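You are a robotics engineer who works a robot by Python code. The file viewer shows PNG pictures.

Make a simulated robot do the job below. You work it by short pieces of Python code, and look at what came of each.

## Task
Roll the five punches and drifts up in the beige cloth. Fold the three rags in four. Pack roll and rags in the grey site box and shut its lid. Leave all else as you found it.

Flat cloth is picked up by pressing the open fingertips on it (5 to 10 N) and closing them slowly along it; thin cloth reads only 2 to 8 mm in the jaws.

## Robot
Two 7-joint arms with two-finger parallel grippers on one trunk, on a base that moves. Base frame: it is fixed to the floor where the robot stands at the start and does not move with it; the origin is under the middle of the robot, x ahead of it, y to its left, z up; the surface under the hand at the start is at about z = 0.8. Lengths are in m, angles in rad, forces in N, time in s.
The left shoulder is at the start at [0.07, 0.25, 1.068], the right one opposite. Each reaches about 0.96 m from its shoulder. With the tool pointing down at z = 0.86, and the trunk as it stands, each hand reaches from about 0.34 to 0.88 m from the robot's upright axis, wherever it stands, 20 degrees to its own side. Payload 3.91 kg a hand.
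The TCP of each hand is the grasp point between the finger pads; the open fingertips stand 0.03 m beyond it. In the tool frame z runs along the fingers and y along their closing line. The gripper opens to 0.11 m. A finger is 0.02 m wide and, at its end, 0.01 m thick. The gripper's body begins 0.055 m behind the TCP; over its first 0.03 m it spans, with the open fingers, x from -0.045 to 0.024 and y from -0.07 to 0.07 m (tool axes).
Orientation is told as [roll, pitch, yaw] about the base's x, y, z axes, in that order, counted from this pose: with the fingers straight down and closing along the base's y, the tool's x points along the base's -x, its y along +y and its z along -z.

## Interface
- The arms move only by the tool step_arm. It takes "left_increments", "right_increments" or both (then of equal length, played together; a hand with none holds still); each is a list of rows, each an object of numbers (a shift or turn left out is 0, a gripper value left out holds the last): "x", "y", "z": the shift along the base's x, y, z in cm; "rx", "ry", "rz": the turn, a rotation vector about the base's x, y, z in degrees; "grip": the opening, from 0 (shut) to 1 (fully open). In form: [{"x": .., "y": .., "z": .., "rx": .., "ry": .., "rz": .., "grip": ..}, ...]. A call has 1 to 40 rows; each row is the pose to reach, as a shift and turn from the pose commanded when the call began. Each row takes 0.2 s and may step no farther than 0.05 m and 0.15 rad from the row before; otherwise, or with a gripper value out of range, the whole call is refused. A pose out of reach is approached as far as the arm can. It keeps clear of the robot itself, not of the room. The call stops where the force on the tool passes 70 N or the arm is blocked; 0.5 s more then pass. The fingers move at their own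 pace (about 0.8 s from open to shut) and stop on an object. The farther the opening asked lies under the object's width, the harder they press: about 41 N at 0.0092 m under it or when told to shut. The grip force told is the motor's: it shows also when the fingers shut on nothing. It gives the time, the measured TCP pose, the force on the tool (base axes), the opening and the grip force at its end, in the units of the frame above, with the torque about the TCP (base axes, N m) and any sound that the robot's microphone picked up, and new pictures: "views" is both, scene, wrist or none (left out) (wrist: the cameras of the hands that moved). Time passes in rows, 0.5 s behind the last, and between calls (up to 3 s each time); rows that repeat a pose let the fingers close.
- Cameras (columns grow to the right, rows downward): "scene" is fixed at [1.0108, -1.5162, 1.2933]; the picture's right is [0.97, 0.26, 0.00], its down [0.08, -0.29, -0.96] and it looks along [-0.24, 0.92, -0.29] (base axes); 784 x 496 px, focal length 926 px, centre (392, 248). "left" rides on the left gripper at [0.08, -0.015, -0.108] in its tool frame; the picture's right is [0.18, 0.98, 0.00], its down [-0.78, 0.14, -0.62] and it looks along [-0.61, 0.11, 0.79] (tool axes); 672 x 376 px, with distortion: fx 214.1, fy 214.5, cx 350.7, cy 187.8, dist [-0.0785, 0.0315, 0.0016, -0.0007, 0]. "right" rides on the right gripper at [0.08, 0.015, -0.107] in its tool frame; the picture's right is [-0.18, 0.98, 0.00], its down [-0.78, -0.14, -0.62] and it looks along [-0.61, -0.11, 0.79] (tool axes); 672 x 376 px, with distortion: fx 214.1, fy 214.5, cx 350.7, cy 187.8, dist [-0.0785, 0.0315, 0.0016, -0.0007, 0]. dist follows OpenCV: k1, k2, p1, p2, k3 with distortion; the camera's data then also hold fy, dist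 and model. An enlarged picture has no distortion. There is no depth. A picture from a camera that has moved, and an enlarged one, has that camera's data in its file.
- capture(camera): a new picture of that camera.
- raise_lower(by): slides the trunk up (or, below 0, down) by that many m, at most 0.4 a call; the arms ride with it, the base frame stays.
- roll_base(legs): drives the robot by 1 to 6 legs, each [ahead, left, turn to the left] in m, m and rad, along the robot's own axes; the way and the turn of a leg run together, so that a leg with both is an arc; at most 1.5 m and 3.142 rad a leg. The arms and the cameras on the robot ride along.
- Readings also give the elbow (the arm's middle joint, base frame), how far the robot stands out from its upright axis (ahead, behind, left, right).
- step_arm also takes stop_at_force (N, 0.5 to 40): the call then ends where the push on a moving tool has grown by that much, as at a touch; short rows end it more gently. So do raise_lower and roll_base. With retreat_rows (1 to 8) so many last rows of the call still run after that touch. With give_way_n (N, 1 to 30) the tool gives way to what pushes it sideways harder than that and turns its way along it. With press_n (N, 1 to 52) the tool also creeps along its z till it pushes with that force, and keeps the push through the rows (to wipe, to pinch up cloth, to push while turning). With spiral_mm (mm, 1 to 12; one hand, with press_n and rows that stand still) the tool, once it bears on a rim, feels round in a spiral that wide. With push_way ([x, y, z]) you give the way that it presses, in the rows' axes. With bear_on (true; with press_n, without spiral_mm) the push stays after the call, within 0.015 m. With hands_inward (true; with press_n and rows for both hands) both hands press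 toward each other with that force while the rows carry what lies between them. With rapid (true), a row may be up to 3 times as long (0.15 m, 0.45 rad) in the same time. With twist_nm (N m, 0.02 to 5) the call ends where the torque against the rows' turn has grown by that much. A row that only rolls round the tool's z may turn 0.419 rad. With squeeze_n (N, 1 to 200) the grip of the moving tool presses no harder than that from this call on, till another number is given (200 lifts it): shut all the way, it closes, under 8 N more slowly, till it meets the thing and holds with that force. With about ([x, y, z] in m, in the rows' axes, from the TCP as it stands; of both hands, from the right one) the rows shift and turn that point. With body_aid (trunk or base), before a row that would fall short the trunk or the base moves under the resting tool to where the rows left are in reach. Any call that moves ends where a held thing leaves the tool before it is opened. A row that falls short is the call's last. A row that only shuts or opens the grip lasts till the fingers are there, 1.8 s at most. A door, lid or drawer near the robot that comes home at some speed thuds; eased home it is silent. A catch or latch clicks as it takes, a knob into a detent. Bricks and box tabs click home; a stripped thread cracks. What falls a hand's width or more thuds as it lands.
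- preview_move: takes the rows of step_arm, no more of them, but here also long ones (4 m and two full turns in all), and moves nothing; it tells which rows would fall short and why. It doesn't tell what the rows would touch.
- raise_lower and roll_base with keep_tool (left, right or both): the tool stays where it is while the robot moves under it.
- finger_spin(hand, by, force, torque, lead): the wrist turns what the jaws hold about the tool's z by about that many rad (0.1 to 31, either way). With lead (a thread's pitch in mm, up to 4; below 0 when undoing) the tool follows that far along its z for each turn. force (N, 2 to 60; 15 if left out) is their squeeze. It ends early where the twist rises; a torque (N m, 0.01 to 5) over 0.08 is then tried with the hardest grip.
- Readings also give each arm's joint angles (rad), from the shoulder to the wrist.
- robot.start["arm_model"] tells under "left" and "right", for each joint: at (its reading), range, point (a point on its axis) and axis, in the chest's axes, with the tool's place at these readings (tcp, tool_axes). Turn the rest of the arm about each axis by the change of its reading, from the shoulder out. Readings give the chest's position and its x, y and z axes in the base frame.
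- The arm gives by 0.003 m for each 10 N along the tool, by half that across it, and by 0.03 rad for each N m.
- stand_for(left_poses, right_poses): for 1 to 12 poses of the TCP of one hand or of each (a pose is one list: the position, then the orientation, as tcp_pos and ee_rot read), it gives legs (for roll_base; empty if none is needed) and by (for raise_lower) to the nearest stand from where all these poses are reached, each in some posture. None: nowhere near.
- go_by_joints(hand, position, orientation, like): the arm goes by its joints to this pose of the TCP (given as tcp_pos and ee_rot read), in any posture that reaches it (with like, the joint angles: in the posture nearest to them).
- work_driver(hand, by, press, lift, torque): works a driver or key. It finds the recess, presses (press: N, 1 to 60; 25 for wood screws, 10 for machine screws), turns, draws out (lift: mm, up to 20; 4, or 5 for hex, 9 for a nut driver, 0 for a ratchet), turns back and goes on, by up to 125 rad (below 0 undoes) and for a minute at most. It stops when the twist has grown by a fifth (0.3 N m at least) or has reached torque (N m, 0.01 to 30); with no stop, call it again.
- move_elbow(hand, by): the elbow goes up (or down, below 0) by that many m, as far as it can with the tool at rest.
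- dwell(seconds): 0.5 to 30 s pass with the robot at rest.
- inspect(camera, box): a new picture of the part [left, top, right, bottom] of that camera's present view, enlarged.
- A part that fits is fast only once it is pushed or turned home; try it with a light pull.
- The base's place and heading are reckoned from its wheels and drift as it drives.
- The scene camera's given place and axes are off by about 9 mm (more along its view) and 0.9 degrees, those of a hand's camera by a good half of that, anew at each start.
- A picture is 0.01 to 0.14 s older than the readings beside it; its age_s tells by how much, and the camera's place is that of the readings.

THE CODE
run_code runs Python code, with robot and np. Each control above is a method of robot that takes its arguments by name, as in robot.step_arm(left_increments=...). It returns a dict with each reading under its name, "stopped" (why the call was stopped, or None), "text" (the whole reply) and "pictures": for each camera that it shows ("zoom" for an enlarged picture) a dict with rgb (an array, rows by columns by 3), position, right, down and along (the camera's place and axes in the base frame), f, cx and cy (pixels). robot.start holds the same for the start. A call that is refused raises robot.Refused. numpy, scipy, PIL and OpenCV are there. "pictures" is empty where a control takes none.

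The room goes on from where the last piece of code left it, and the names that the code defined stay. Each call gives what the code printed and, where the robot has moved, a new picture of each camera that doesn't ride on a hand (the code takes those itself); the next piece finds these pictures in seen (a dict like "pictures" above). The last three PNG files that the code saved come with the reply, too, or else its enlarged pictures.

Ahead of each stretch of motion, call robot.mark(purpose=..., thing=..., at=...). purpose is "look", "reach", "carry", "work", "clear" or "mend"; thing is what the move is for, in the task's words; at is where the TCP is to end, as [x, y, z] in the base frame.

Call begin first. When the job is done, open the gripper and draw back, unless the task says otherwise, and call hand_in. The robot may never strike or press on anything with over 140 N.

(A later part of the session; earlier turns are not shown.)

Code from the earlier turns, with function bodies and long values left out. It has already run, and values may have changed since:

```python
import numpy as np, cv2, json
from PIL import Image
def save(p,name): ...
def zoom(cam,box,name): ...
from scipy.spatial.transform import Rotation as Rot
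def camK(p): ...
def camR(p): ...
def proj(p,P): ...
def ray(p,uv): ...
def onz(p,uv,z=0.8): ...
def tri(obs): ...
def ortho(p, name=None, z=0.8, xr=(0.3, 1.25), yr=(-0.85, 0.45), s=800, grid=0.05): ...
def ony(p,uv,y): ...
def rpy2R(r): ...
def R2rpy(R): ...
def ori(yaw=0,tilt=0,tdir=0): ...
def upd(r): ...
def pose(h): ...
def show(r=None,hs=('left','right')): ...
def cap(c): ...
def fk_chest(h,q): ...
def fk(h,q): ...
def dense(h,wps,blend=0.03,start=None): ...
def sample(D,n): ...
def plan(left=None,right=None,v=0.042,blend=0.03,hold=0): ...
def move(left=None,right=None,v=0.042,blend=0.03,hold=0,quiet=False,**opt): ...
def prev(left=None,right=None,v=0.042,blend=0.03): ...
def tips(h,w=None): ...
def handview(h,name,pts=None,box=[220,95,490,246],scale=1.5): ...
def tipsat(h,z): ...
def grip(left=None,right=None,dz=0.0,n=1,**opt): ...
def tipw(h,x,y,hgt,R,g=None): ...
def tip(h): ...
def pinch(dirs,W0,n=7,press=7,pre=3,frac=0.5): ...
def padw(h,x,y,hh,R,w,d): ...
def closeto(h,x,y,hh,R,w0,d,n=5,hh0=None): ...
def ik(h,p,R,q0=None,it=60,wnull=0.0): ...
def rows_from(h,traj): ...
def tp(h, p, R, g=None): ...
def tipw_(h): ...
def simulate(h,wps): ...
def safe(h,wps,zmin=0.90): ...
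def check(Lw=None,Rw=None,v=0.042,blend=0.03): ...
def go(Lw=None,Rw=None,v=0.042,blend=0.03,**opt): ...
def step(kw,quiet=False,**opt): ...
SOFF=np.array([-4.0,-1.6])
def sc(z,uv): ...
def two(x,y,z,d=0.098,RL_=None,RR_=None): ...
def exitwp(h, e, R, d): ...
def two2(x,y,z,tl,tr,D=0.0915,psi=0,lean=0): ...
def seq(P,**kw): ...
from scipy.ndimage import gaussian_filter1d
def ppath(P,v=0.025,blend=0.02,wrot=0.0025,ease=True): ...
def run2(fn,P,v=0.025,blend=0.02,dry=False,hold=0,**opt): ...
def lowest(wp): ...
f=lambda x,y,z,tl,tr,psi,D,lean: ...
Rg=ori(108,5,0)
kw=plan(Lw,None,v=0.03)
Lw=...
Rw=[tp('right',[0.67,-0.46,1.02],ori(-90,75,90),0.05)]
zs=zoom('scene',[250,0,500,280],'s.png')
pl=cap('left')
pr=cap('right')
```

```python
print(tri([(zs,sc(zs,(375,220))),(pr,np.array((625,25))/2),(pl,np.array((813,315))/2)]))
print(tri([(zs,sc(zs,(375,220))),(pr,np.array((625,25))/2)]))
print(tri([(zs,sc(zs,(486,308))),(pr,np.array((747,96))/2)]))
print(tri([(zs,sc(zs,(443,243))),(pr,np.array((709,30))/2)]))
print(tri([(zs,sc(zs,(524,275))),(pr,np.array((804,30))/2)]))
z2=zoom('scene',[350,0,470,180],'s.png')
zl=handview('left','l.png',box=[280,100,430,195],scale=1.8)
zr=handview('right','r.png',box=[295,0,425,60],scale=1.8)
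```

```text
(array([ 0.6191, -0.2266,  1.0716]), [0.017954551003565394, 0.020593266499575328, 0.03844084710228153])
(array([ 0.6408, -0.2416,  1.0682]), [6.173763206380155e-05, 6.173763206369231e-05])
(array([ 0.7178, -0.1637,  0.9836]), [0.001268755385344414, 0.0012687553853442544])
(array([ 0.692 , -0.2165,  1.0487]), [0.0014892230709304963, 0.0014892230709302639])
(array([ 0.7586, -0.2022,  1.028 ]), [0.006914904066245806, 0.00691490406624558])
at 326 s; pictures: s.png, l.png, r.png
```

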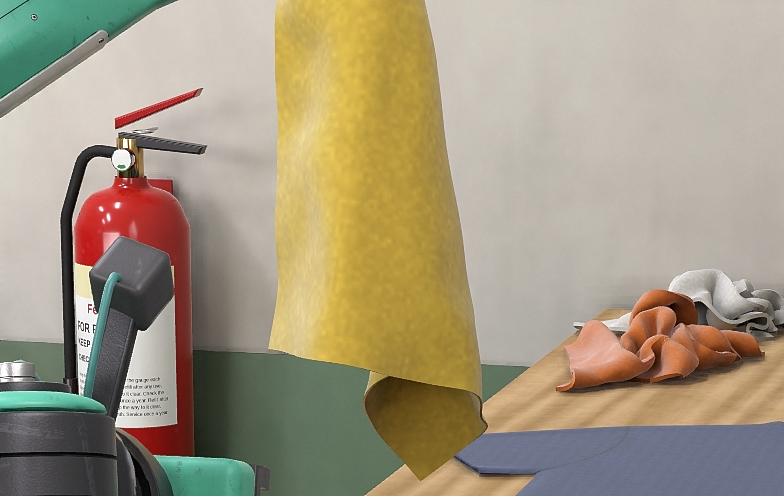

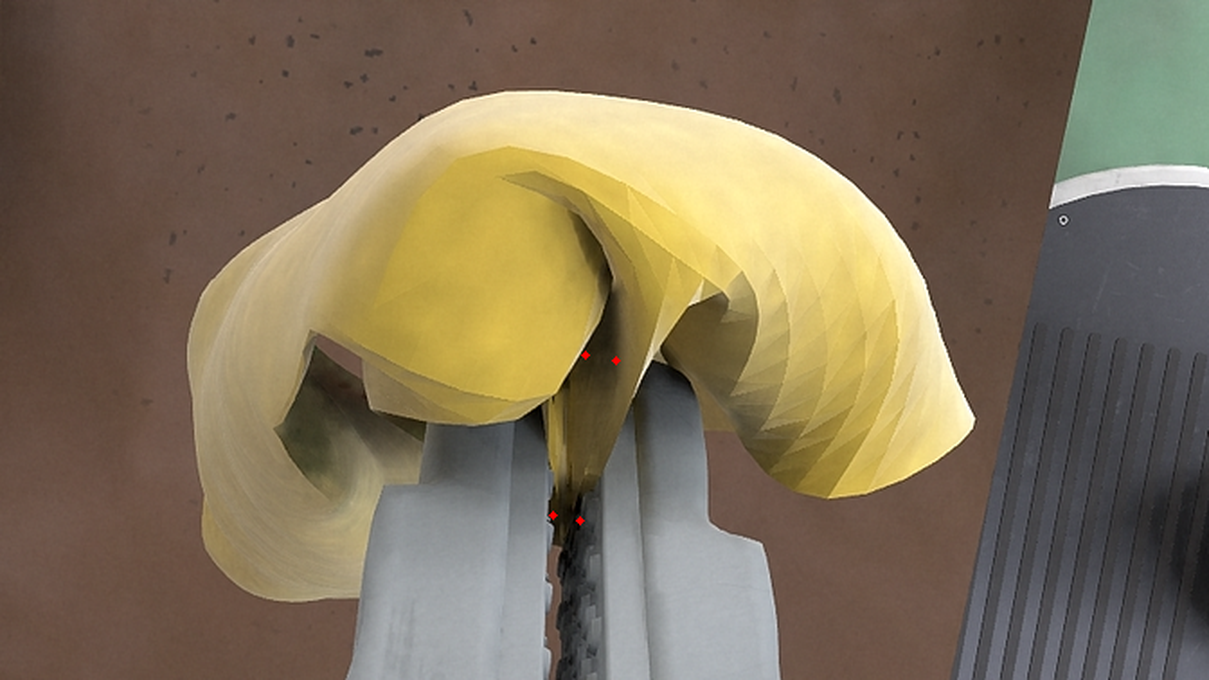

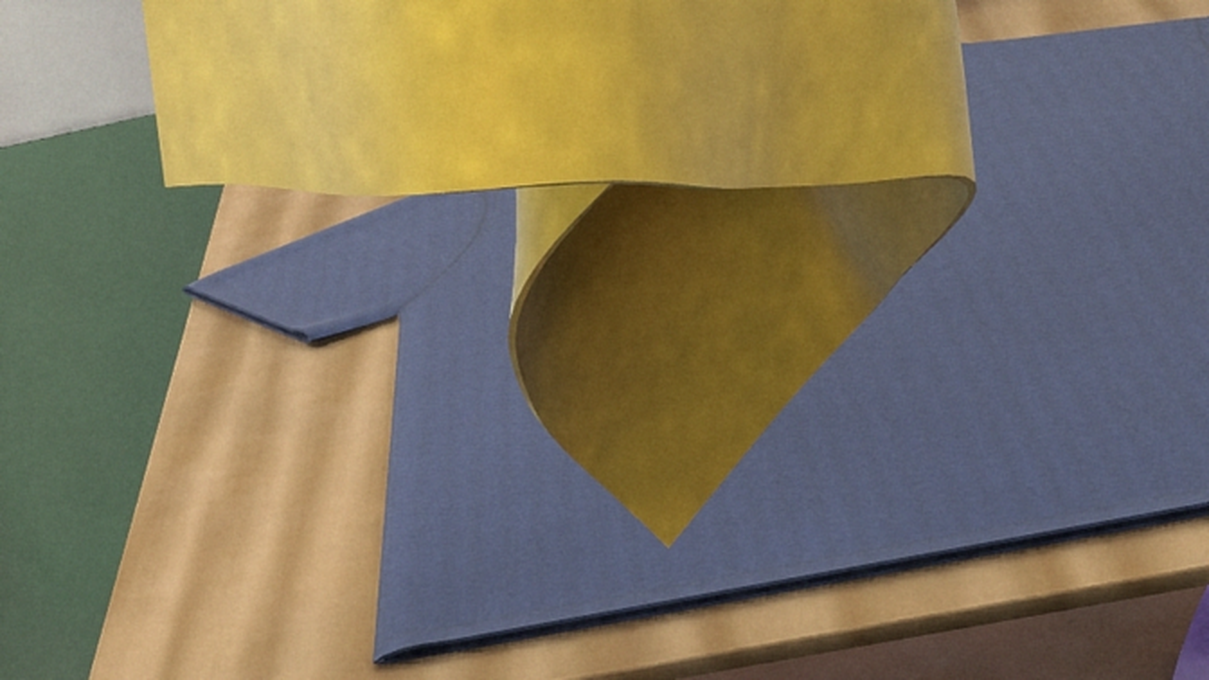

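```python
def curvetri(pa,A,pb,B,n=200):
    """for each pixel of A in picture pa, the point on polyline B of picture pb that matches best"""
    B=np.array(B,float); t=np.linspace(0,len(B)-1,n); Bd=np.stack([np.interp(t,np.arange(len(B)),B[:,k]) for k in(0,1)],1)
    out=[]
    for a in A:
        res=[tri([(pa,a),(pb,b)]) for b in Bd]; k=int(np.argmin([r[1][0] for r in res])); out.append(res[k][0]); print(np.round(res[k][0],4),round(res[k][1][0],4),k)
    return np.array(out)
A=[sc(z2,u) for u in[(270,349),(295,355),(320,360),(370,371),(420,381),(470,391)]]
B=np.array([(165,186),(230,184),(300,190),(400,194),(520,187),(620,181),(750,187),(900,180),(965,177)])/1.8
E=curvetri(z2,A,zr,B)
A=[sc(z2,u) for u in[(273,320),(275,290)]]
curvetri(z2,A,zr,np.array([(165,186),(155,100),(143,0)])/1.8)
```

```text
[ 0.6766 -0.3632  1.087 ] 0.0006 75
[ 0.6745 -0.3116  1.0754] 0.0006 75
[ 0.6716 -0.2534  1.0626] 0.0004 74
[ 0.6661 -0.1238  1.0338] 0.0002 74
[ 0.6761 -0.0396  1.0132] 0.0 87
[ 0.7377 -0.1902  1.0376] 0.0 164
[ 0.6426 -0.2403  1.0797] 0.0 144
[ 0.6431 -0.2379  1.0898] 0.0052 199
at 326 s; pictures: none, as the robot has not moved
```

```python
Cy=np.array([0.6408,-0.2416,1.0682])
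print(proj(zl,[Cy])*1.8, zl['position'])
for u in[(270,349),(320,360),(370,371),(420,381),(470,391)]:
    for z in(1.068,1.055,1.04):
        q=onz(z2,sc(z2,u),z)[0]; print(u,q,proj(zl,[q])[0]*1.8,proj(zr,[q])[0]*1.8)
```

```text
[[699.2844 333.444 ]] [ 0.6949 -0.1877  1.3987]
(270, 349) [ 0.6467 -0.2604  1.068 ] [686.6839 244.1464] [198.6397 206.2265]
(270, 349) [ 0.6257 -0.1879  1.055 ] [715.7423 581.7522] [120.3944 204.1013]
(270, 349) [ 0.6014 -0.1043  1.04  ] [745.6668 929.4218] [ 60.1137 202.464 ]
(320, 360) [ 0.68   -0.2851  1.068 ] [555.0927 103.7276] [458.9477 203.1287]
(320, 360) [ 0.6609 -0.214   1.055 ] [584.3514 446.0345] [336.0149 201.3218]
(320, 360) [ 0.6389 -0.132   1.04  ] [614.4837 798.563 ] [243.2097 199.9577]
(370, 371) [ 0.7118 -0.3086  1.068 ] [425.9082 -34.1231] [750.6221 199.6577]
(370, 371) [ 0.6945 -0.2389  1.055 ] [455.3572 312.7925] [571.8245 198.282 ]
(370, 371) [ 0.6746 -0.1585  1.04  ] [485.6871 670.0848] [439.8181 197.2664]
(420, 381) [ 0.7416 -0.3285  1.068 ] [ 300.0758 -156.6624] [1068.138   189.6744]
(420, 381) [ 0.726 -0.26   1.055] [329.6906 194.5952] [822.9514 189.9259]
(420, 381) [ 0.7081 -0.1809  1.04  ] [360.1927 556.3759] [645.8776 190.1076]
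(470, 391) [ 0.7701 -0.3476  1.068 ] [ 176.1412 -277.3535] [1424.3051  178.4759]
(470, 391) [ 0.7563 -0.2802  1.055 ] [205.9138  78.1753] [1097.1863  180.8009]
(470, 391) [ 0.7402 -0.2024  1.04  ] [236.5797 444.3718] [866.5817 182.44  ]
at 326 s; pictures: none, as the robot has not moved
```

```python
Rz=lambda a: Rot.from_euler('z',a,degrees=True).as_matrix()
t0=tipw_('left'); A2=np.array([0.642,-0.267,1.212]); Cp=A2+Rz(85)@(Cy-t0); print(Cp)
Lw=[tp('left',A2,Rz(85)@pose('left')[1])]
RRm=ori(-90,86,90); Rw=[tp('right',Cp+[0,-0.055,0.012],RRm,0.055)]
robot.mark(purpose='reach',thing='yellow rag',at=[float(v) for v in Rw[-1][0]])
r=go(Lw,Rw,v=0.03)
```

```text
[ 0.6796 -0.3091  1.041 ]
t 330.5 stopped: None
  left pos [0.6258, -0.2654, 1.2367] rot [  0.1  35.  175.4] F [0.1, 0.6, -0.3] w 0.0031 gf 41.5 q [2.679, 0.297, -1.993, 1.759, -1.119, 1.204, 1.22]
  right pos [0.6791, -0.3937, 1.0548] rot [ -1.6  86.1 -91.6] F [0.8, 0.4, 0.1] w 0.0546 gf 0.1 q [1.653, 0.983, -1.682, 1.819, -0.009, 0.74, -1.578]
at 331 s; pictures: scene
```

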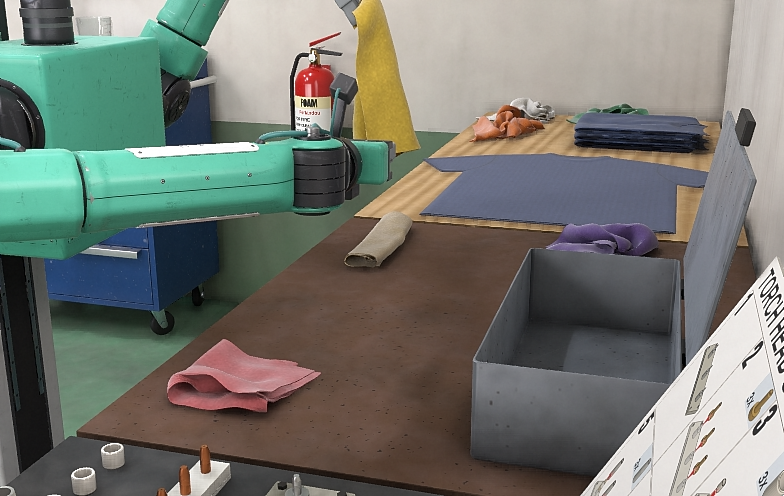

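```python
zs=zoom('scene',[300,20,460,220],'s.png')
zl=handview('left','l.png',pts=np.array([Cp]),box=[230,40,500,220])
zr=handview('right','r.png',pts=np.array([Cp]),box=[220,0,490,200])
```

```text
at 332 s; pictures: s.png, l.png, r.png
```

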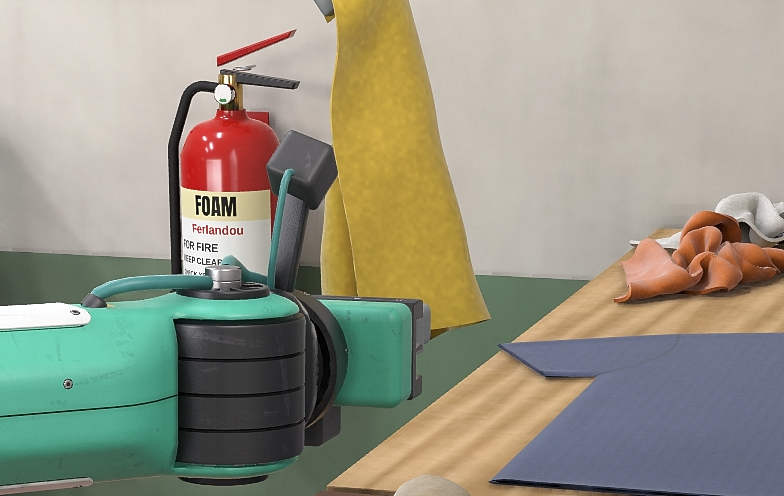

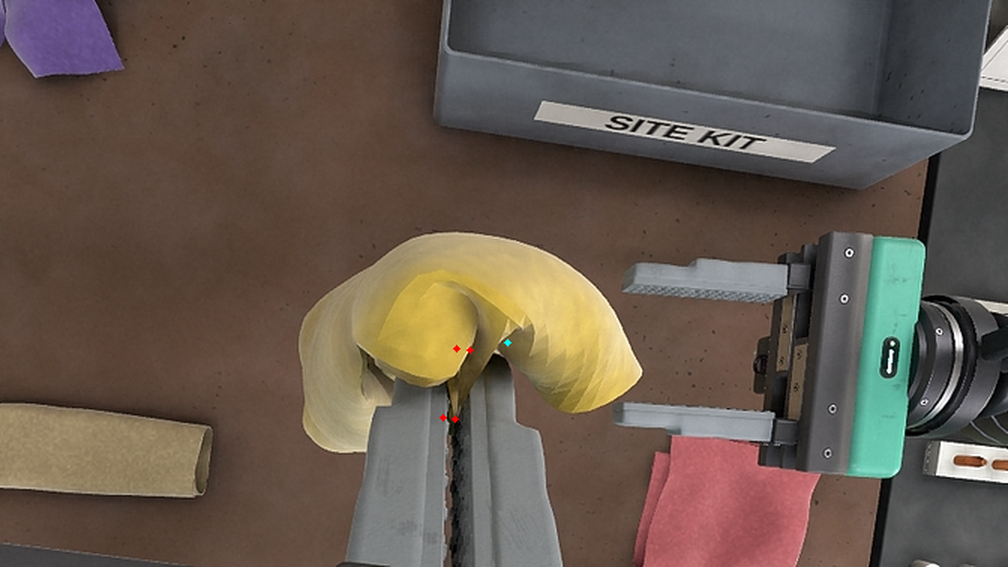

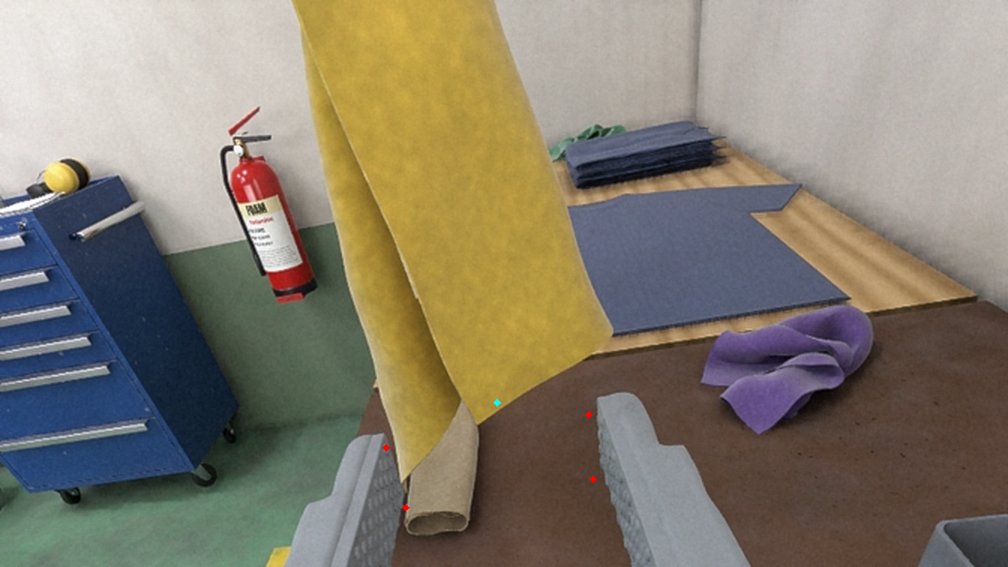

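```python
for z in(1.035,1.041,1.047): print(onz(zr,np.array((477,423))/1.5,z))
print(tri([(zr,np.array((612,335))/1.5),(zs,sc(zs,(490,319)))]))
print(tri([(zr,np.array((402,482))/1.5),(zs,sc(zs,(490,319)))]))
A=[np.array(u)/1.5 for u in[(545,378),(580,358)]]
print(onz(zr,A[0],1.033),onz(zr,A[1],1.027))
A=[np.array(u)/1.5 for u in[(300,25),(340,115),(385,215),(415,295)]]
curvetri(zr,A,zs,[sc(zs,u) for u in[(338,20),(333,90),(335,160),(345,225),(356,295)]])
```

```text
[[ 0.6713 -0.3109  1.035 ]]
[[ 0.6725 -0.3212  1.041 ]]
[[ 0.6738 -0.3314  1.047 ]]
(array([ 0.7276, -0.2721,  1.0421]), [0.0006205876736703762, 0.000620587673670774])
(array([ 0.7101, -0.3965,  1.0731]), [0.04561818222025543, 0.04561818222025533])
[[ 0.6986 -0.2817  1.033 ]] [[ 0.7153 -0.2574  1.027 ]]
[ 0.6573 -0.3379  1.1488] 0.0001 84
[ 0.6643 -0.3578  1.1343] 0.0001 108
[ 0.6686 -0.363   1.1172] 0.0001 134
[ 0.6687 -0.3539  1.0975] 0.0 160
at 332 s; pictures: none, as the robot has not moved
```

```python
zr0=zr
C=np.array([0.6725,-0.32,1.041]); RRm=ori(-122,88,58)
Rw=[tp('right',C-RRm[:,2]*0.012+RRm[:,0]*0.008,RRm,0.045)]
r=go(None,Rw,v=0.03)
zr=handview('right','r.png',pts=np.array([C]),box=[240,60,470,230])
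zs=zoom('scene',[320,80,440,200],'s.png')
```

```text
t 333.9 stopped: None
  right pos [0.6503, -0.3558, 1.0514] rot [   4.4   87.9 -117.7] F [0.6, -0.1, 0.0] w 0.0446 gf 0.1 q [1.58, 1.037, -1.62, 2.239, -0.016, -0.192, -1.576]
at 334 s; pictures: scene, r.png, s.png
```

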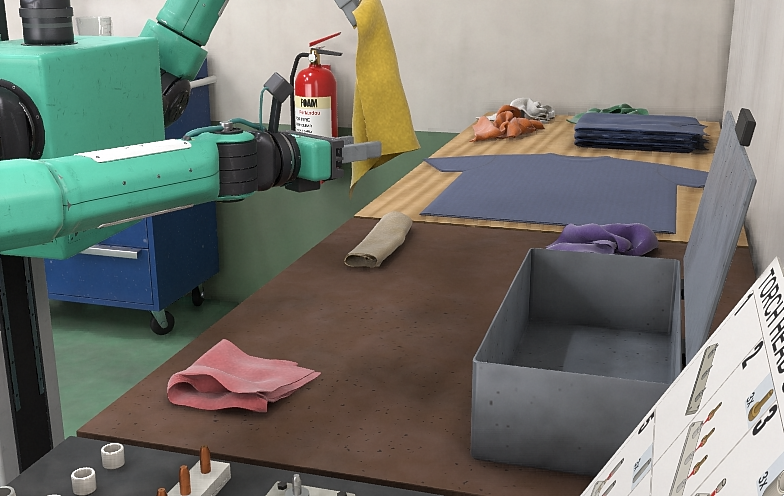

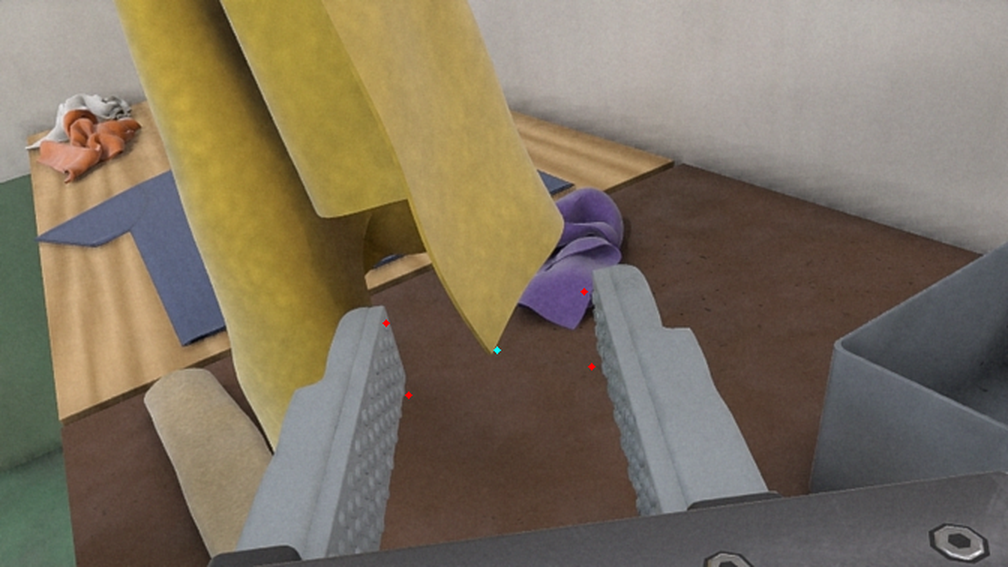

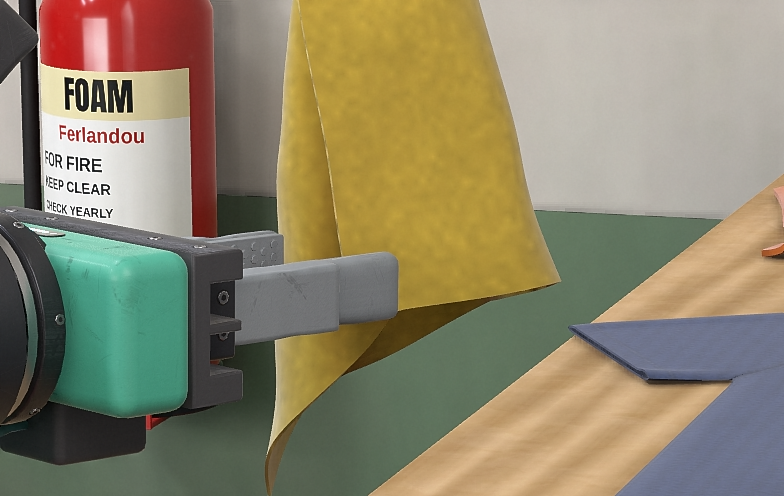

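```python
C,e=tri([(zr0,np.array((477,423))/1.5),(zr,np.array((492,352))/1.5)]); print(C,e)
RRm=pose('right')[1]
T=C+RRm[:,2]*0.018+RRm[:,0]*0.010
Rw=[tp('right',T,RRm,0.035)]; print(T-tipw_('right'))
assert np.linalg.norm(T-tipw_('right'))<0.055
kw=plan(None,Rw,v=0.02); kw['right_increments']+=[dict(kw['right_increments'][-1],grip=0.0)]*2
robot.mark(purpose='reach',thing='yellow rag',at=[float(v) for v in Rw[-1][0]])
r=step(kw)
zr=handview('right','r.png',box=[240,60,470,230])
zs=zoom('scene',[320,80,440,200],'s.png')
```

```text
[ 0.6722 -0.3181  1.0393] [9.684311464841309e-05, 9.684311464837117e-05]
[ 0.0157  0.0279 -0.0017]
t 335.8 stopped: None
  right pos [0.6662, -0.3281, 1.0497] rot [   0.2   87.9 -121.8] F [0.5, 0.2, 0.1] w 0.0019 gf 40.7 q [1.546, 0.944, -1.587, 2.19, 0.033, -0.232, -1.634]
at 336 s; pictures: scene, r.png, s.png
```

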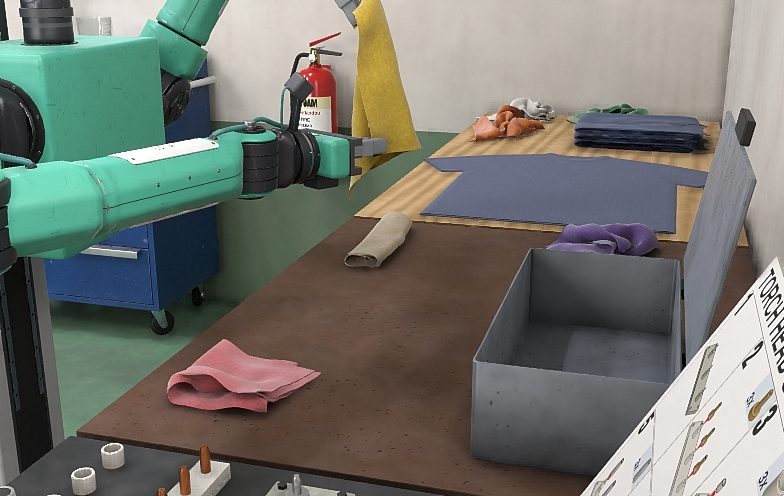

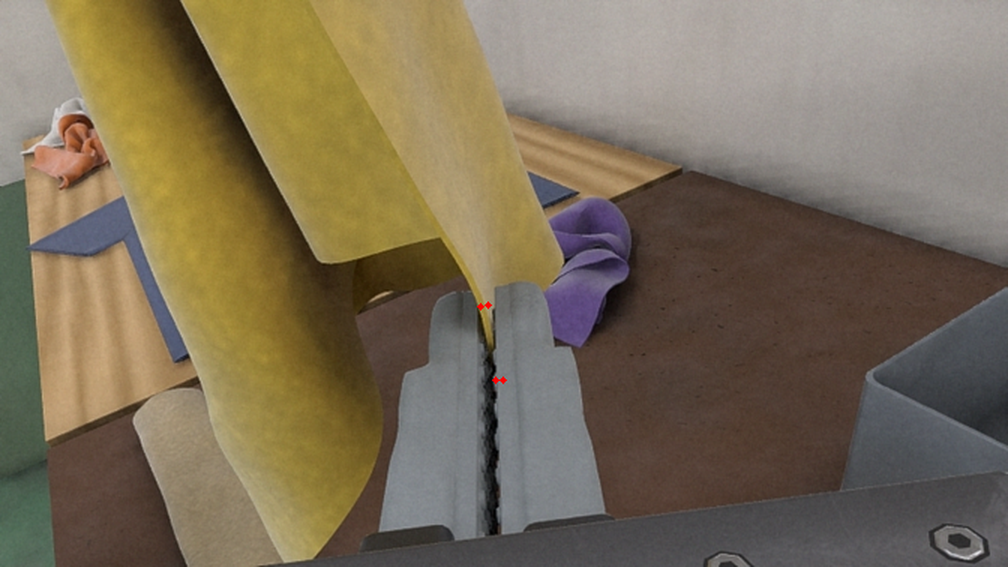

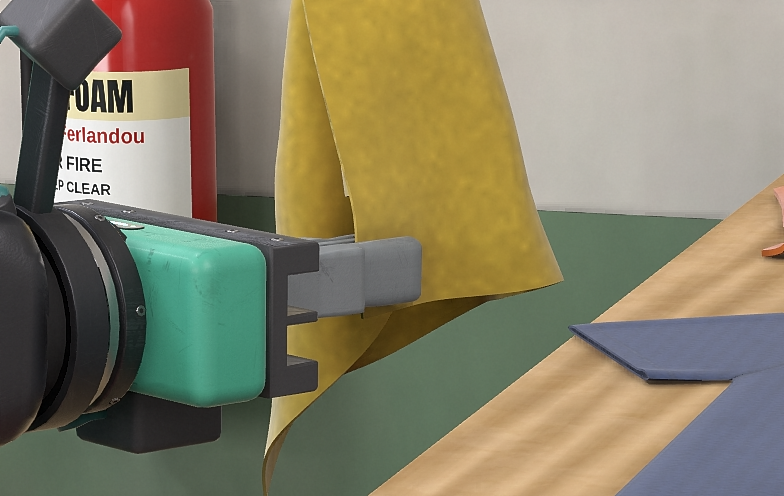

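```python
from scipy.spatial.transform import Slerp
def sync(keys,hs=('left','right'),v=0.035,w=0.125,sig=0.6,hold=0):
    """keys: list of tuples of waypoints (one for each hand in hs), reached together; smooth and eased"""
    cur=[(pose(h)[0],pose(h)[1],None) for h in hs]; K=[tuple(cur)]+[tuple(k) for k in keys]
    T=[0.]
    for a,b in zip(K[:-1],K[1:]):
        T.append(T[-1]+max(0.3,*[max(np.linalg.norm(y[0]-x[0])/v,Rot.from_matrix(y[1]@x[1].T).magnitude()/w) for x,y in zip(a,b)]))
    T=np.array(T); n=int(np.ceil(T[-1]+1.6)); wt=np.ones(n)
    if n>3: wt[0]=0.45;wt[1]=0.85;wt[-1]=0.35;wt[-2]=0.8
    ts=np.cumsum(wt)/wt.sum()*T[-1]; td=np.linspace(0,T[-1],max(20,int(T[-1]*20))); s=sig*len(td)/T[-1]; m=min(int(4*s),len(td)-1)
    def sm(X):
        if m<1: return X
        e=np.vstack([2*X[0]-X[m:0:-1],X,2*X[-1]-X[-2:-m-2:-1]]); Y=gaussian_filter1d(e,s,axis=0,mode='nearest')[m:-m]; Y[0]=X[0];Y[-1]=X[-1]; return Y
    kw={}
    for i,h in enumerate(hs):
        Pd=sm(np.stack([np.interp(td,T,[k[i][0][j] for k in K]) for j in range(3)],1))
        Q=Slerp(T,Rot.from_matrix([k[i][1] for k in K]))(td).as_quat()
        for j in range(1,len(Q)):
            if Q[j]@Q[j-1]<0: Q[j]*=-1
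        Q=sm(Q); tr=[]
        gs=[(T[j],K[j][i][2]) for j in range(1,len(K))]
        for t in ts:
            p=np.array([np.interp(t,td,Pd[:,j]) for j in range(3)]); q=np.array([np.interp(t,td,Q[:,j]) for j in range(4)])
            g=None
            for j in range(1,len(K)):
                if t>T[j-1]+1e-9 and K[j][i][2] is not None: g=K[j][i][2]
            tr.append((p,Rot.from_quat(q/np.linalg.norm(q)).as_matrix(),g))
        tr+=[tr[-1]]*hold; kw[h+'_increments']=rows_from(h,tr)
    return kw
def gos(keys,hs=('left','right'),v=0.035,w=0.125,sig=0.6,hold=0,dry=False,**opt):
    kw=sync(keys,hs,v,w,sig,hold); t=robot.preview_move(**kw)['text']; ok='every row' in t
    ss=[safe(h,[k[i] for k in keys]) for i,h in enumerate(hs)]
    if dry or not(ok and all(s[0] for s in ss)):
        print(len(list(kw.values())[0]),'rows',t[:500],[s[:2] for s in ss]); return None
    return step(kw,**opt)
keys=[(tp('left',[0.66,-0.235,1.18],ori(135,38,-45)),tp('right',[0.675,-0.365,1.12],ori(-105,55,75))),
      (tp('left',[0.67,-0.245,1.14],ori(105,48,-75)),tp('right',[0.67,-0.365,1.19],ori(-95,28,85))),
      (tp('left',[0.67,-0.235,1.11],ori(95,60,-85),0.05),tp('right',[0.67,-0.36,1.21],ori(-90,20,90))),
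      (tp('left',[0.67,-0.17,1.05],ori(90,82,-90),0.05),tp('right',[0.67,-0.35,1.24],ori(-90,10,90)))]
gos(keys,dry=True)
```

```text
17 rows every row is in reach [(True, np.float64(1.027)), (True, np.float64(1.082))]
at 336 s; pictures: scene
```

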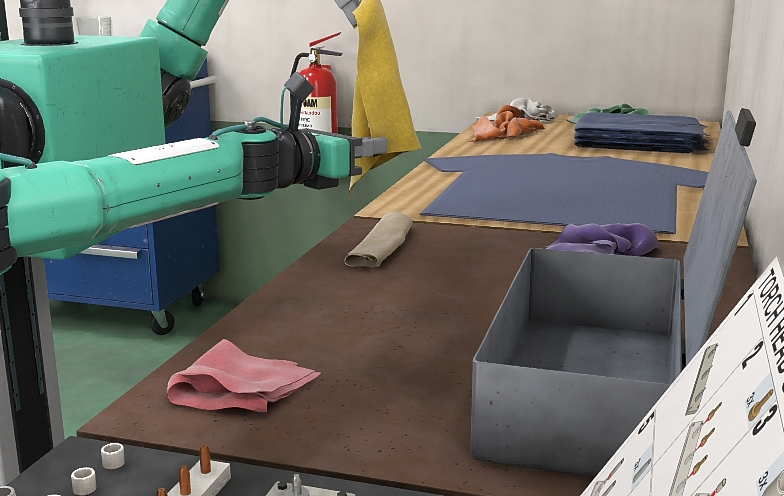

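```python
robot.mark(purpose='work',thing='yellow rag',at=[float(v) for v in keys[-1][1][0]])
r=gos(keys)
```

```text
t 340.8 stopped: None
  left pos [0.6699, -0.1402, 1.0547] rot [-0.6 82.2 89.4] F [-0.4, 2.6, 1.0] w 0.0502 gf 0.0 q [1.353, 0.993, -1.26, 1.852, -0.438, 0.789, -1.213]
  right pos [0.6705, -0.3545, 1.2695] rot [  0.   10.3 -90.1] F [0.0, 0.7, -0.6] w 0.0019 gf 41.2 q [2.581, 0.314, -2.175, 1.299, -0.503, 1.58, -0.819]
at 341 s; pictures: scene
```

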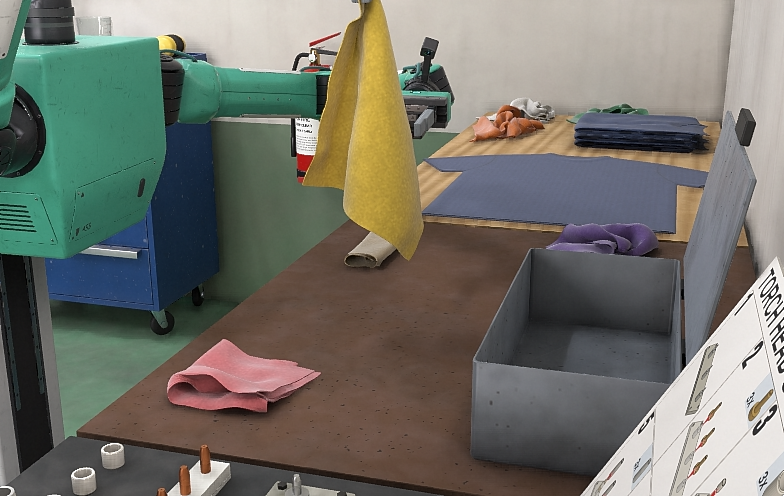

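```python
zs=zoom('scene',[250,0,500,300],'s.png')
pl=cap('left'); Image.fromarray(pl['rgb']).resize((1344,752),Image.LANCZOS).save('l.png')
pr=cap('right'); Image.fromarray(pr['rgb']).resize((1344,752),Image.LANCZOS).save('r.png')
```

```text
at 343 s; pictures: s.png, l.png, r.png
```

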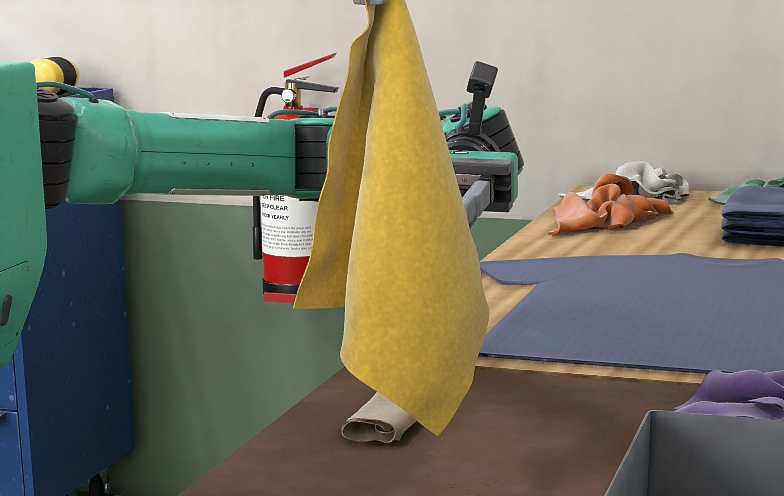

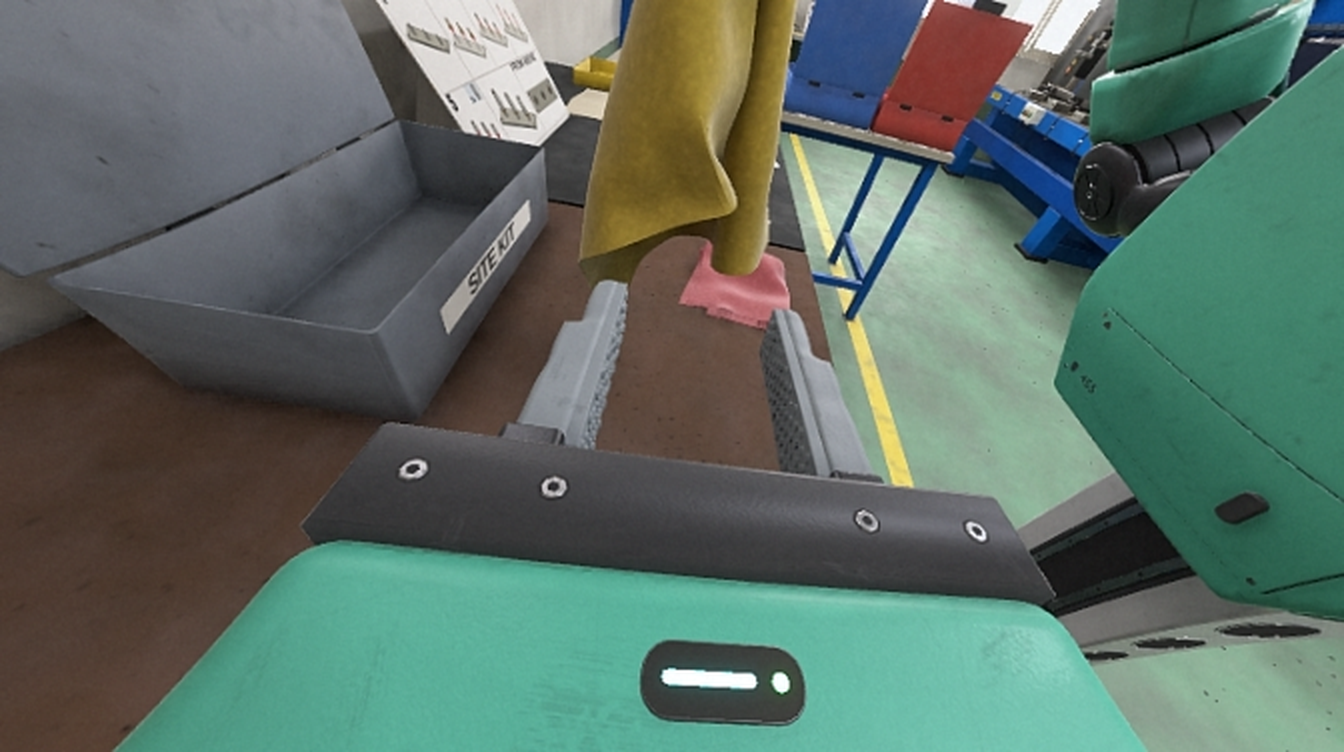

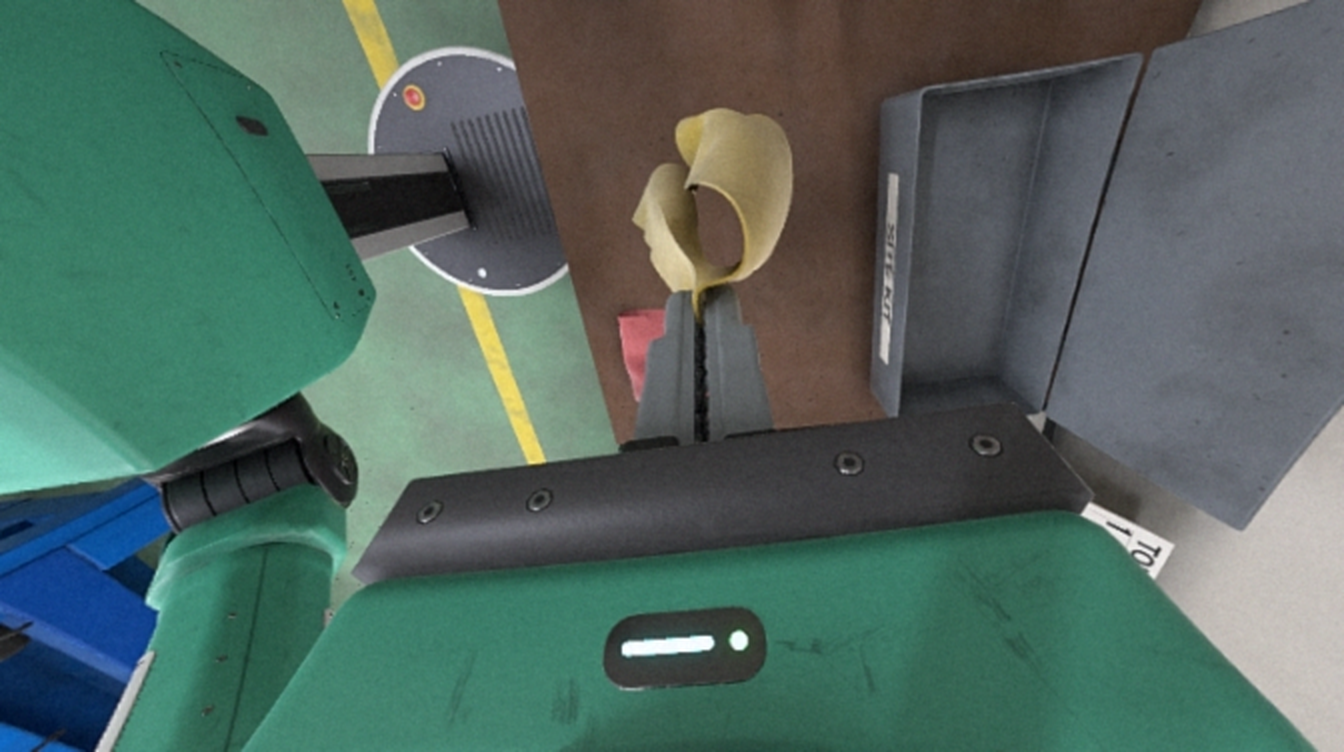

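```python
zr=handview('right','r.png',box=[290,40,420,160],scale=1.8)
C2,e=tri([(zs,sc(zs,(294,308))),(pr,np.array((632,220))/2)]); print(C2,e, C2-tipw_('right'),np.linalg.norm(C2-tipw_('right')))
print(tri([(zs,sc(zs,(438,436))),(pl,np.array((610,290))/2)]))
print(tri([(zs,sc(zs,(341,358))),(pl,np.array((740,275))/2)]))
t0=tipw_('right')
for a in(-130,-150):
    A2=np.array([0.67,-0.35,1.24]); Cp=A2+Rz(a)@(C2-t0); print(Cp)
    keys=[(tp('left',Cp+[0,0.075,0.012],ori(90,86,-90),0.055),tp('right',A2,Rz(a)@pose('right')[1]))]
    gos(keys,dry=True)
```

```text
[ 0.5987 -0.3342  0.9945] [0.003145829851349716, 0.003145829851349788] [-0.0718  0.0149 -0.2455] 0.25626054785715197
(array([ 0.734 , -0.3788,  0.9077]), [0.002803446885210853, 0.002803446885210648])
(array([ 0.6334, -0.3465,  0.9612]), [0.007215796017096552, 0.007215796017096494])
[ 0.7276 -0.3045  0.9945]
20 rows every row is in reach [(True, np.float64(0.987)), (True, np.float64(1.394))]
[ 0.7397 -0.327   0.9945]
23 rows every row is in reach [(True, np.float64(0.986)), (True, np.float64(1.394))]
at 346 s; pictures: scene, r.png
```

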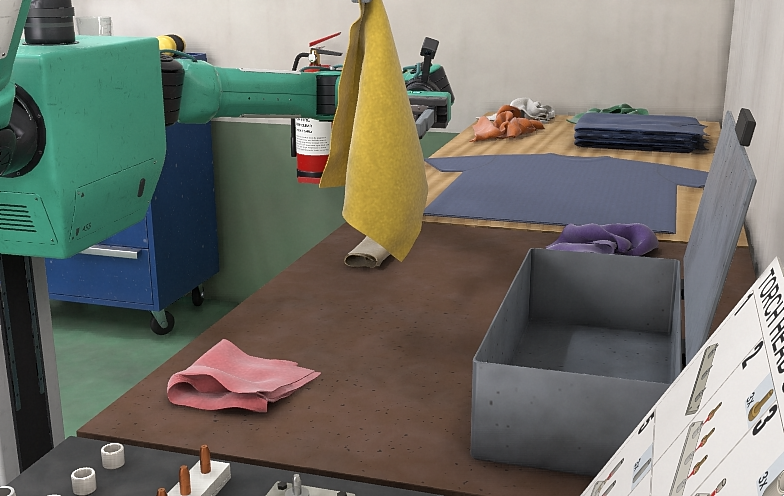

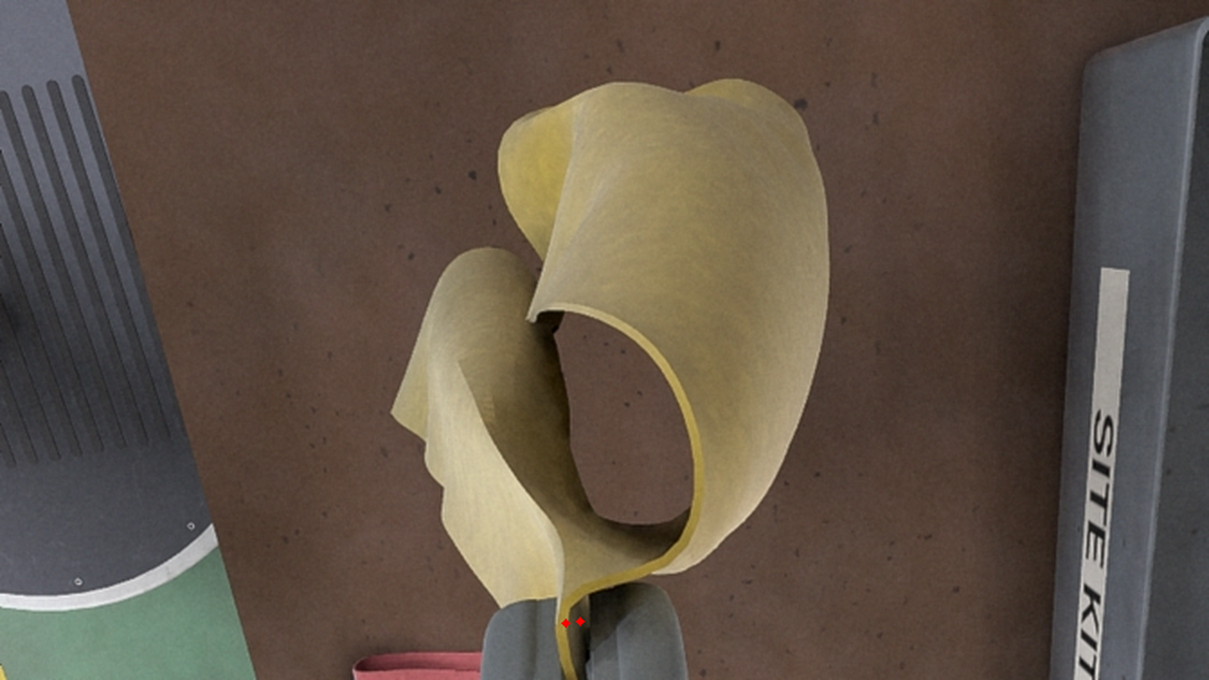

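```python
A2=np.array([0.63,-0.35,1.25]); Cp=A2+Rz(-150)@np.array([-0.055,0.012,-0.25]); print(Cp)
keys=[(tp('left',[0.68,-0.18,1.03],ori(90,84,-90),0.055),tp('right',[0.65,-0.35,1.245],ori(-165,8,60))),
      (tp('left',Cp+[0,0.09,0.012],ori(90,86,-90),0.055),tp('right',A2,ori(-240,6,60)))]
robot.mark(purpose='reach',thing='yellow rag',at=[float(v) for v in keys[-1][0][0]])
r=gos(keys,w=0.14)
```

```text
[ 0.6836 -0.3329  1.    ]
t 351.7 stopped: None
  left pos [0.6836, -0.2128, 1.014] rot [ 4.9 85.7 95.2] F [-0.6, 2.6, 1.2] w 0.0552 gf 0.0 q [1.267, 0.833, -1.279, 1.817, -0.459, 0.644, -1.281]
  right pos [0.628, -0.3534, 1.2801] rot [ -5.   -3.3 120.3] F [0.1, 0.4, -0.4] w 0.0019 gf 41.3 q [2.639, 0.347, -2.101, 1.415, -0.585, 1.609, 1.901]
at 352 s; pictures: scene
```

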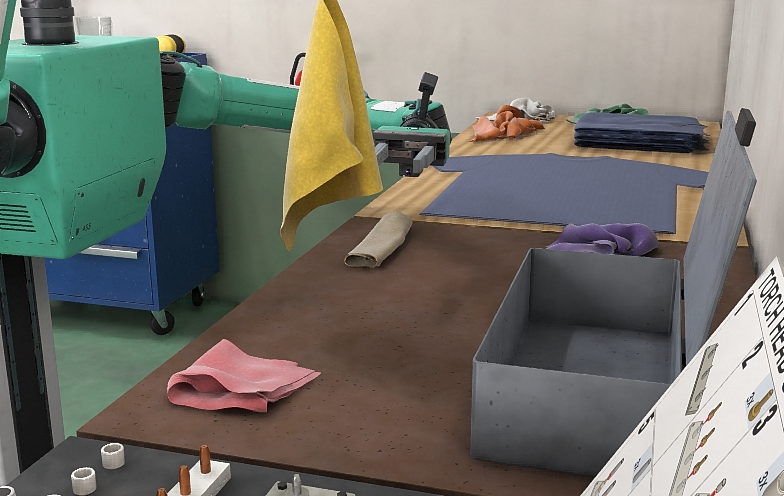

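```python
zs=zoom('scene',[260,0,480,280],'s.png')
zl=handview('left','l.png',pts=np.array([Cp]),box=[220,0,490,200])
zr=handview('right','r.png',pts=np.array([Cp]),box=[220,20,490,200])
```

```text
at 354 s; pictures: s.png, l.png, r.png
```

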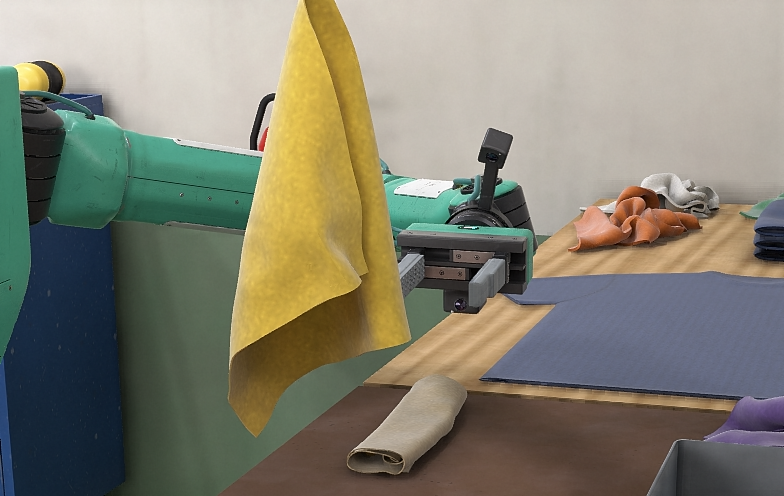

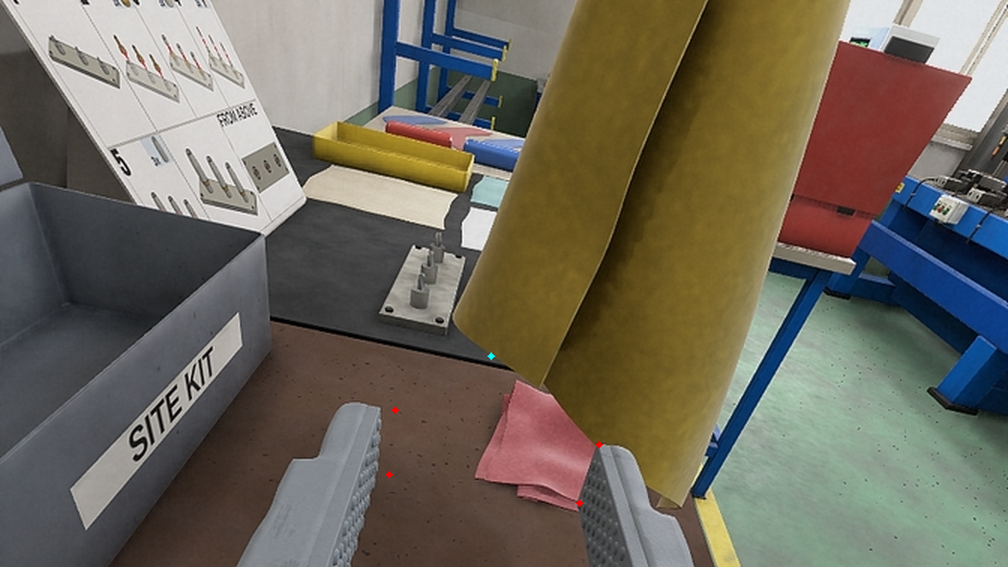

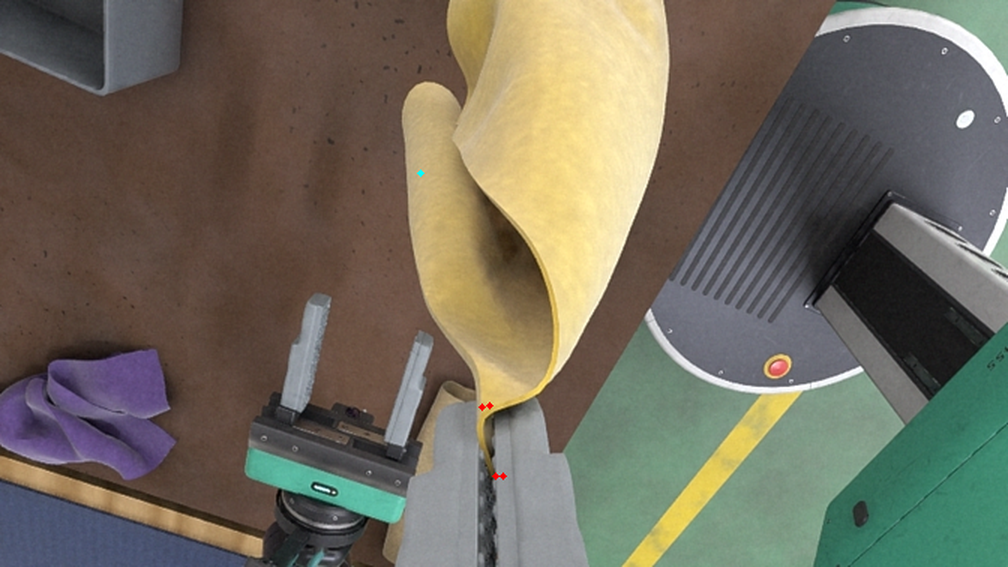

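```python
t0=tipw_('right')
for z in(0.99,0.995,1.0,1.005):
    q=onz(zl,np.array((542,386))/1.5,z)[0]; print(q,np.linalg.norm(q-t0),proj(zs,[q])+SOFF*zs['f']/925.5,proj(zr,[q])*1.5)
print(tri([(zl,np.array((455,320))/1.5),(zs,sc(zs,(410,342)))]))
print(tri([(zl,np.array((455,320))/1.5),(zr,np.array((405,100))/1.5)]))
print('Cy0',tri([(zs,sc(zs,(366,272))),(zr,np.array((455,138))/1.5)]))
print('low',tri([(zs,sc(zs,(255,437))),(zl,np.array((680,507))/1.5)]))
z2=zoom('scene',[310,110,410,210],'s.png')
```

```text
[ 0.6595 -0.334   0.99  ] 0.2625271991890077 [[374.831  341.1419]] [[464.7238 182.7191]]
[ 0.6613 -0.3241  0.995 ] 0.2586091430924203 [[380.53   332.0658]] [[455.3917 202.1978]]
[ 0.663  -0.3142  1.    ] 0.2551279153942814 [[386.1643 323.0928]] [[446.1865 221.4117]]
[ 0.6647 -0.3042  1.005 ] 0.25210161300819156 [[391.7349 314.2211]] [[437.1057 240.366 ]]
(array([ 0.6983, -0.366 ,  0.9986]), [0.0018284571553785647, 0.001828457155378491])
(array([ 0.6998, -0.3619,  0.9995]), [0.00011519863578831889, 0.00011519863578821663])
Cy0 (array([ 0.6657, -0.3671,  1.0513]), [0.00251149134608659, 0.0025114913460862736])
low (array([ 0.565 , -0.3607,  0.9163]), [0.004745598927512592, 0.004745598927512451])
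at 355 s; pictures: s.png
```

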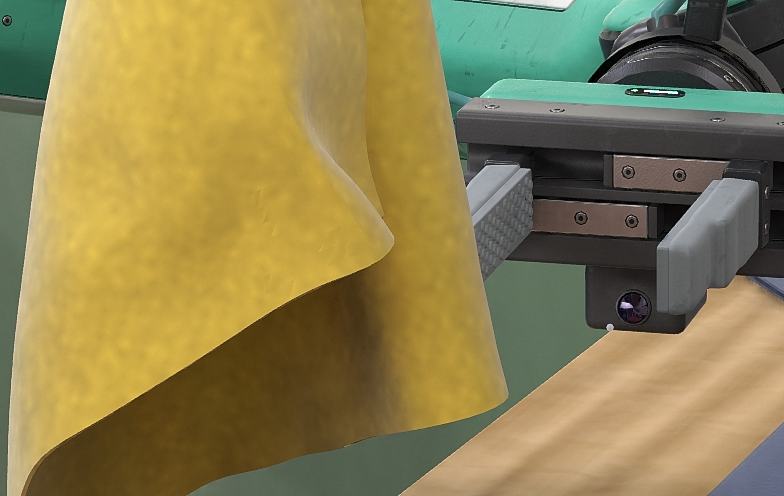

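```python
zl0=zl
C=np.array([0.662,-0.318,0.998]); RLm=ori(122,86,-58)
keys=[(tp('left',C-RLm[:,2]*0.018+RLm[:,0]*0.009,RLm,0.034),)]
r=gos(keys,hs=('left',),v=0.03)
zl=handview('left','l.png',pts=np.array([C]),box=[240,60,470,230])
zr=handview('right','r.png',pts=np.array([C]),box=[220,20,490,200])
```

```text
t 357.1 stopped: None
  left pos [0.6368, -0.2776, 1.0102] rot [ -0.2  86.  121.5] F [-0.4, 2.3, 0.4] w 0.0341 gf 0.1 q [1.784, 0.733, -1.958, 2.234, -0.428, -0.499, -1.086]
at 357 s; pictures: scene, l.png, r.png
```

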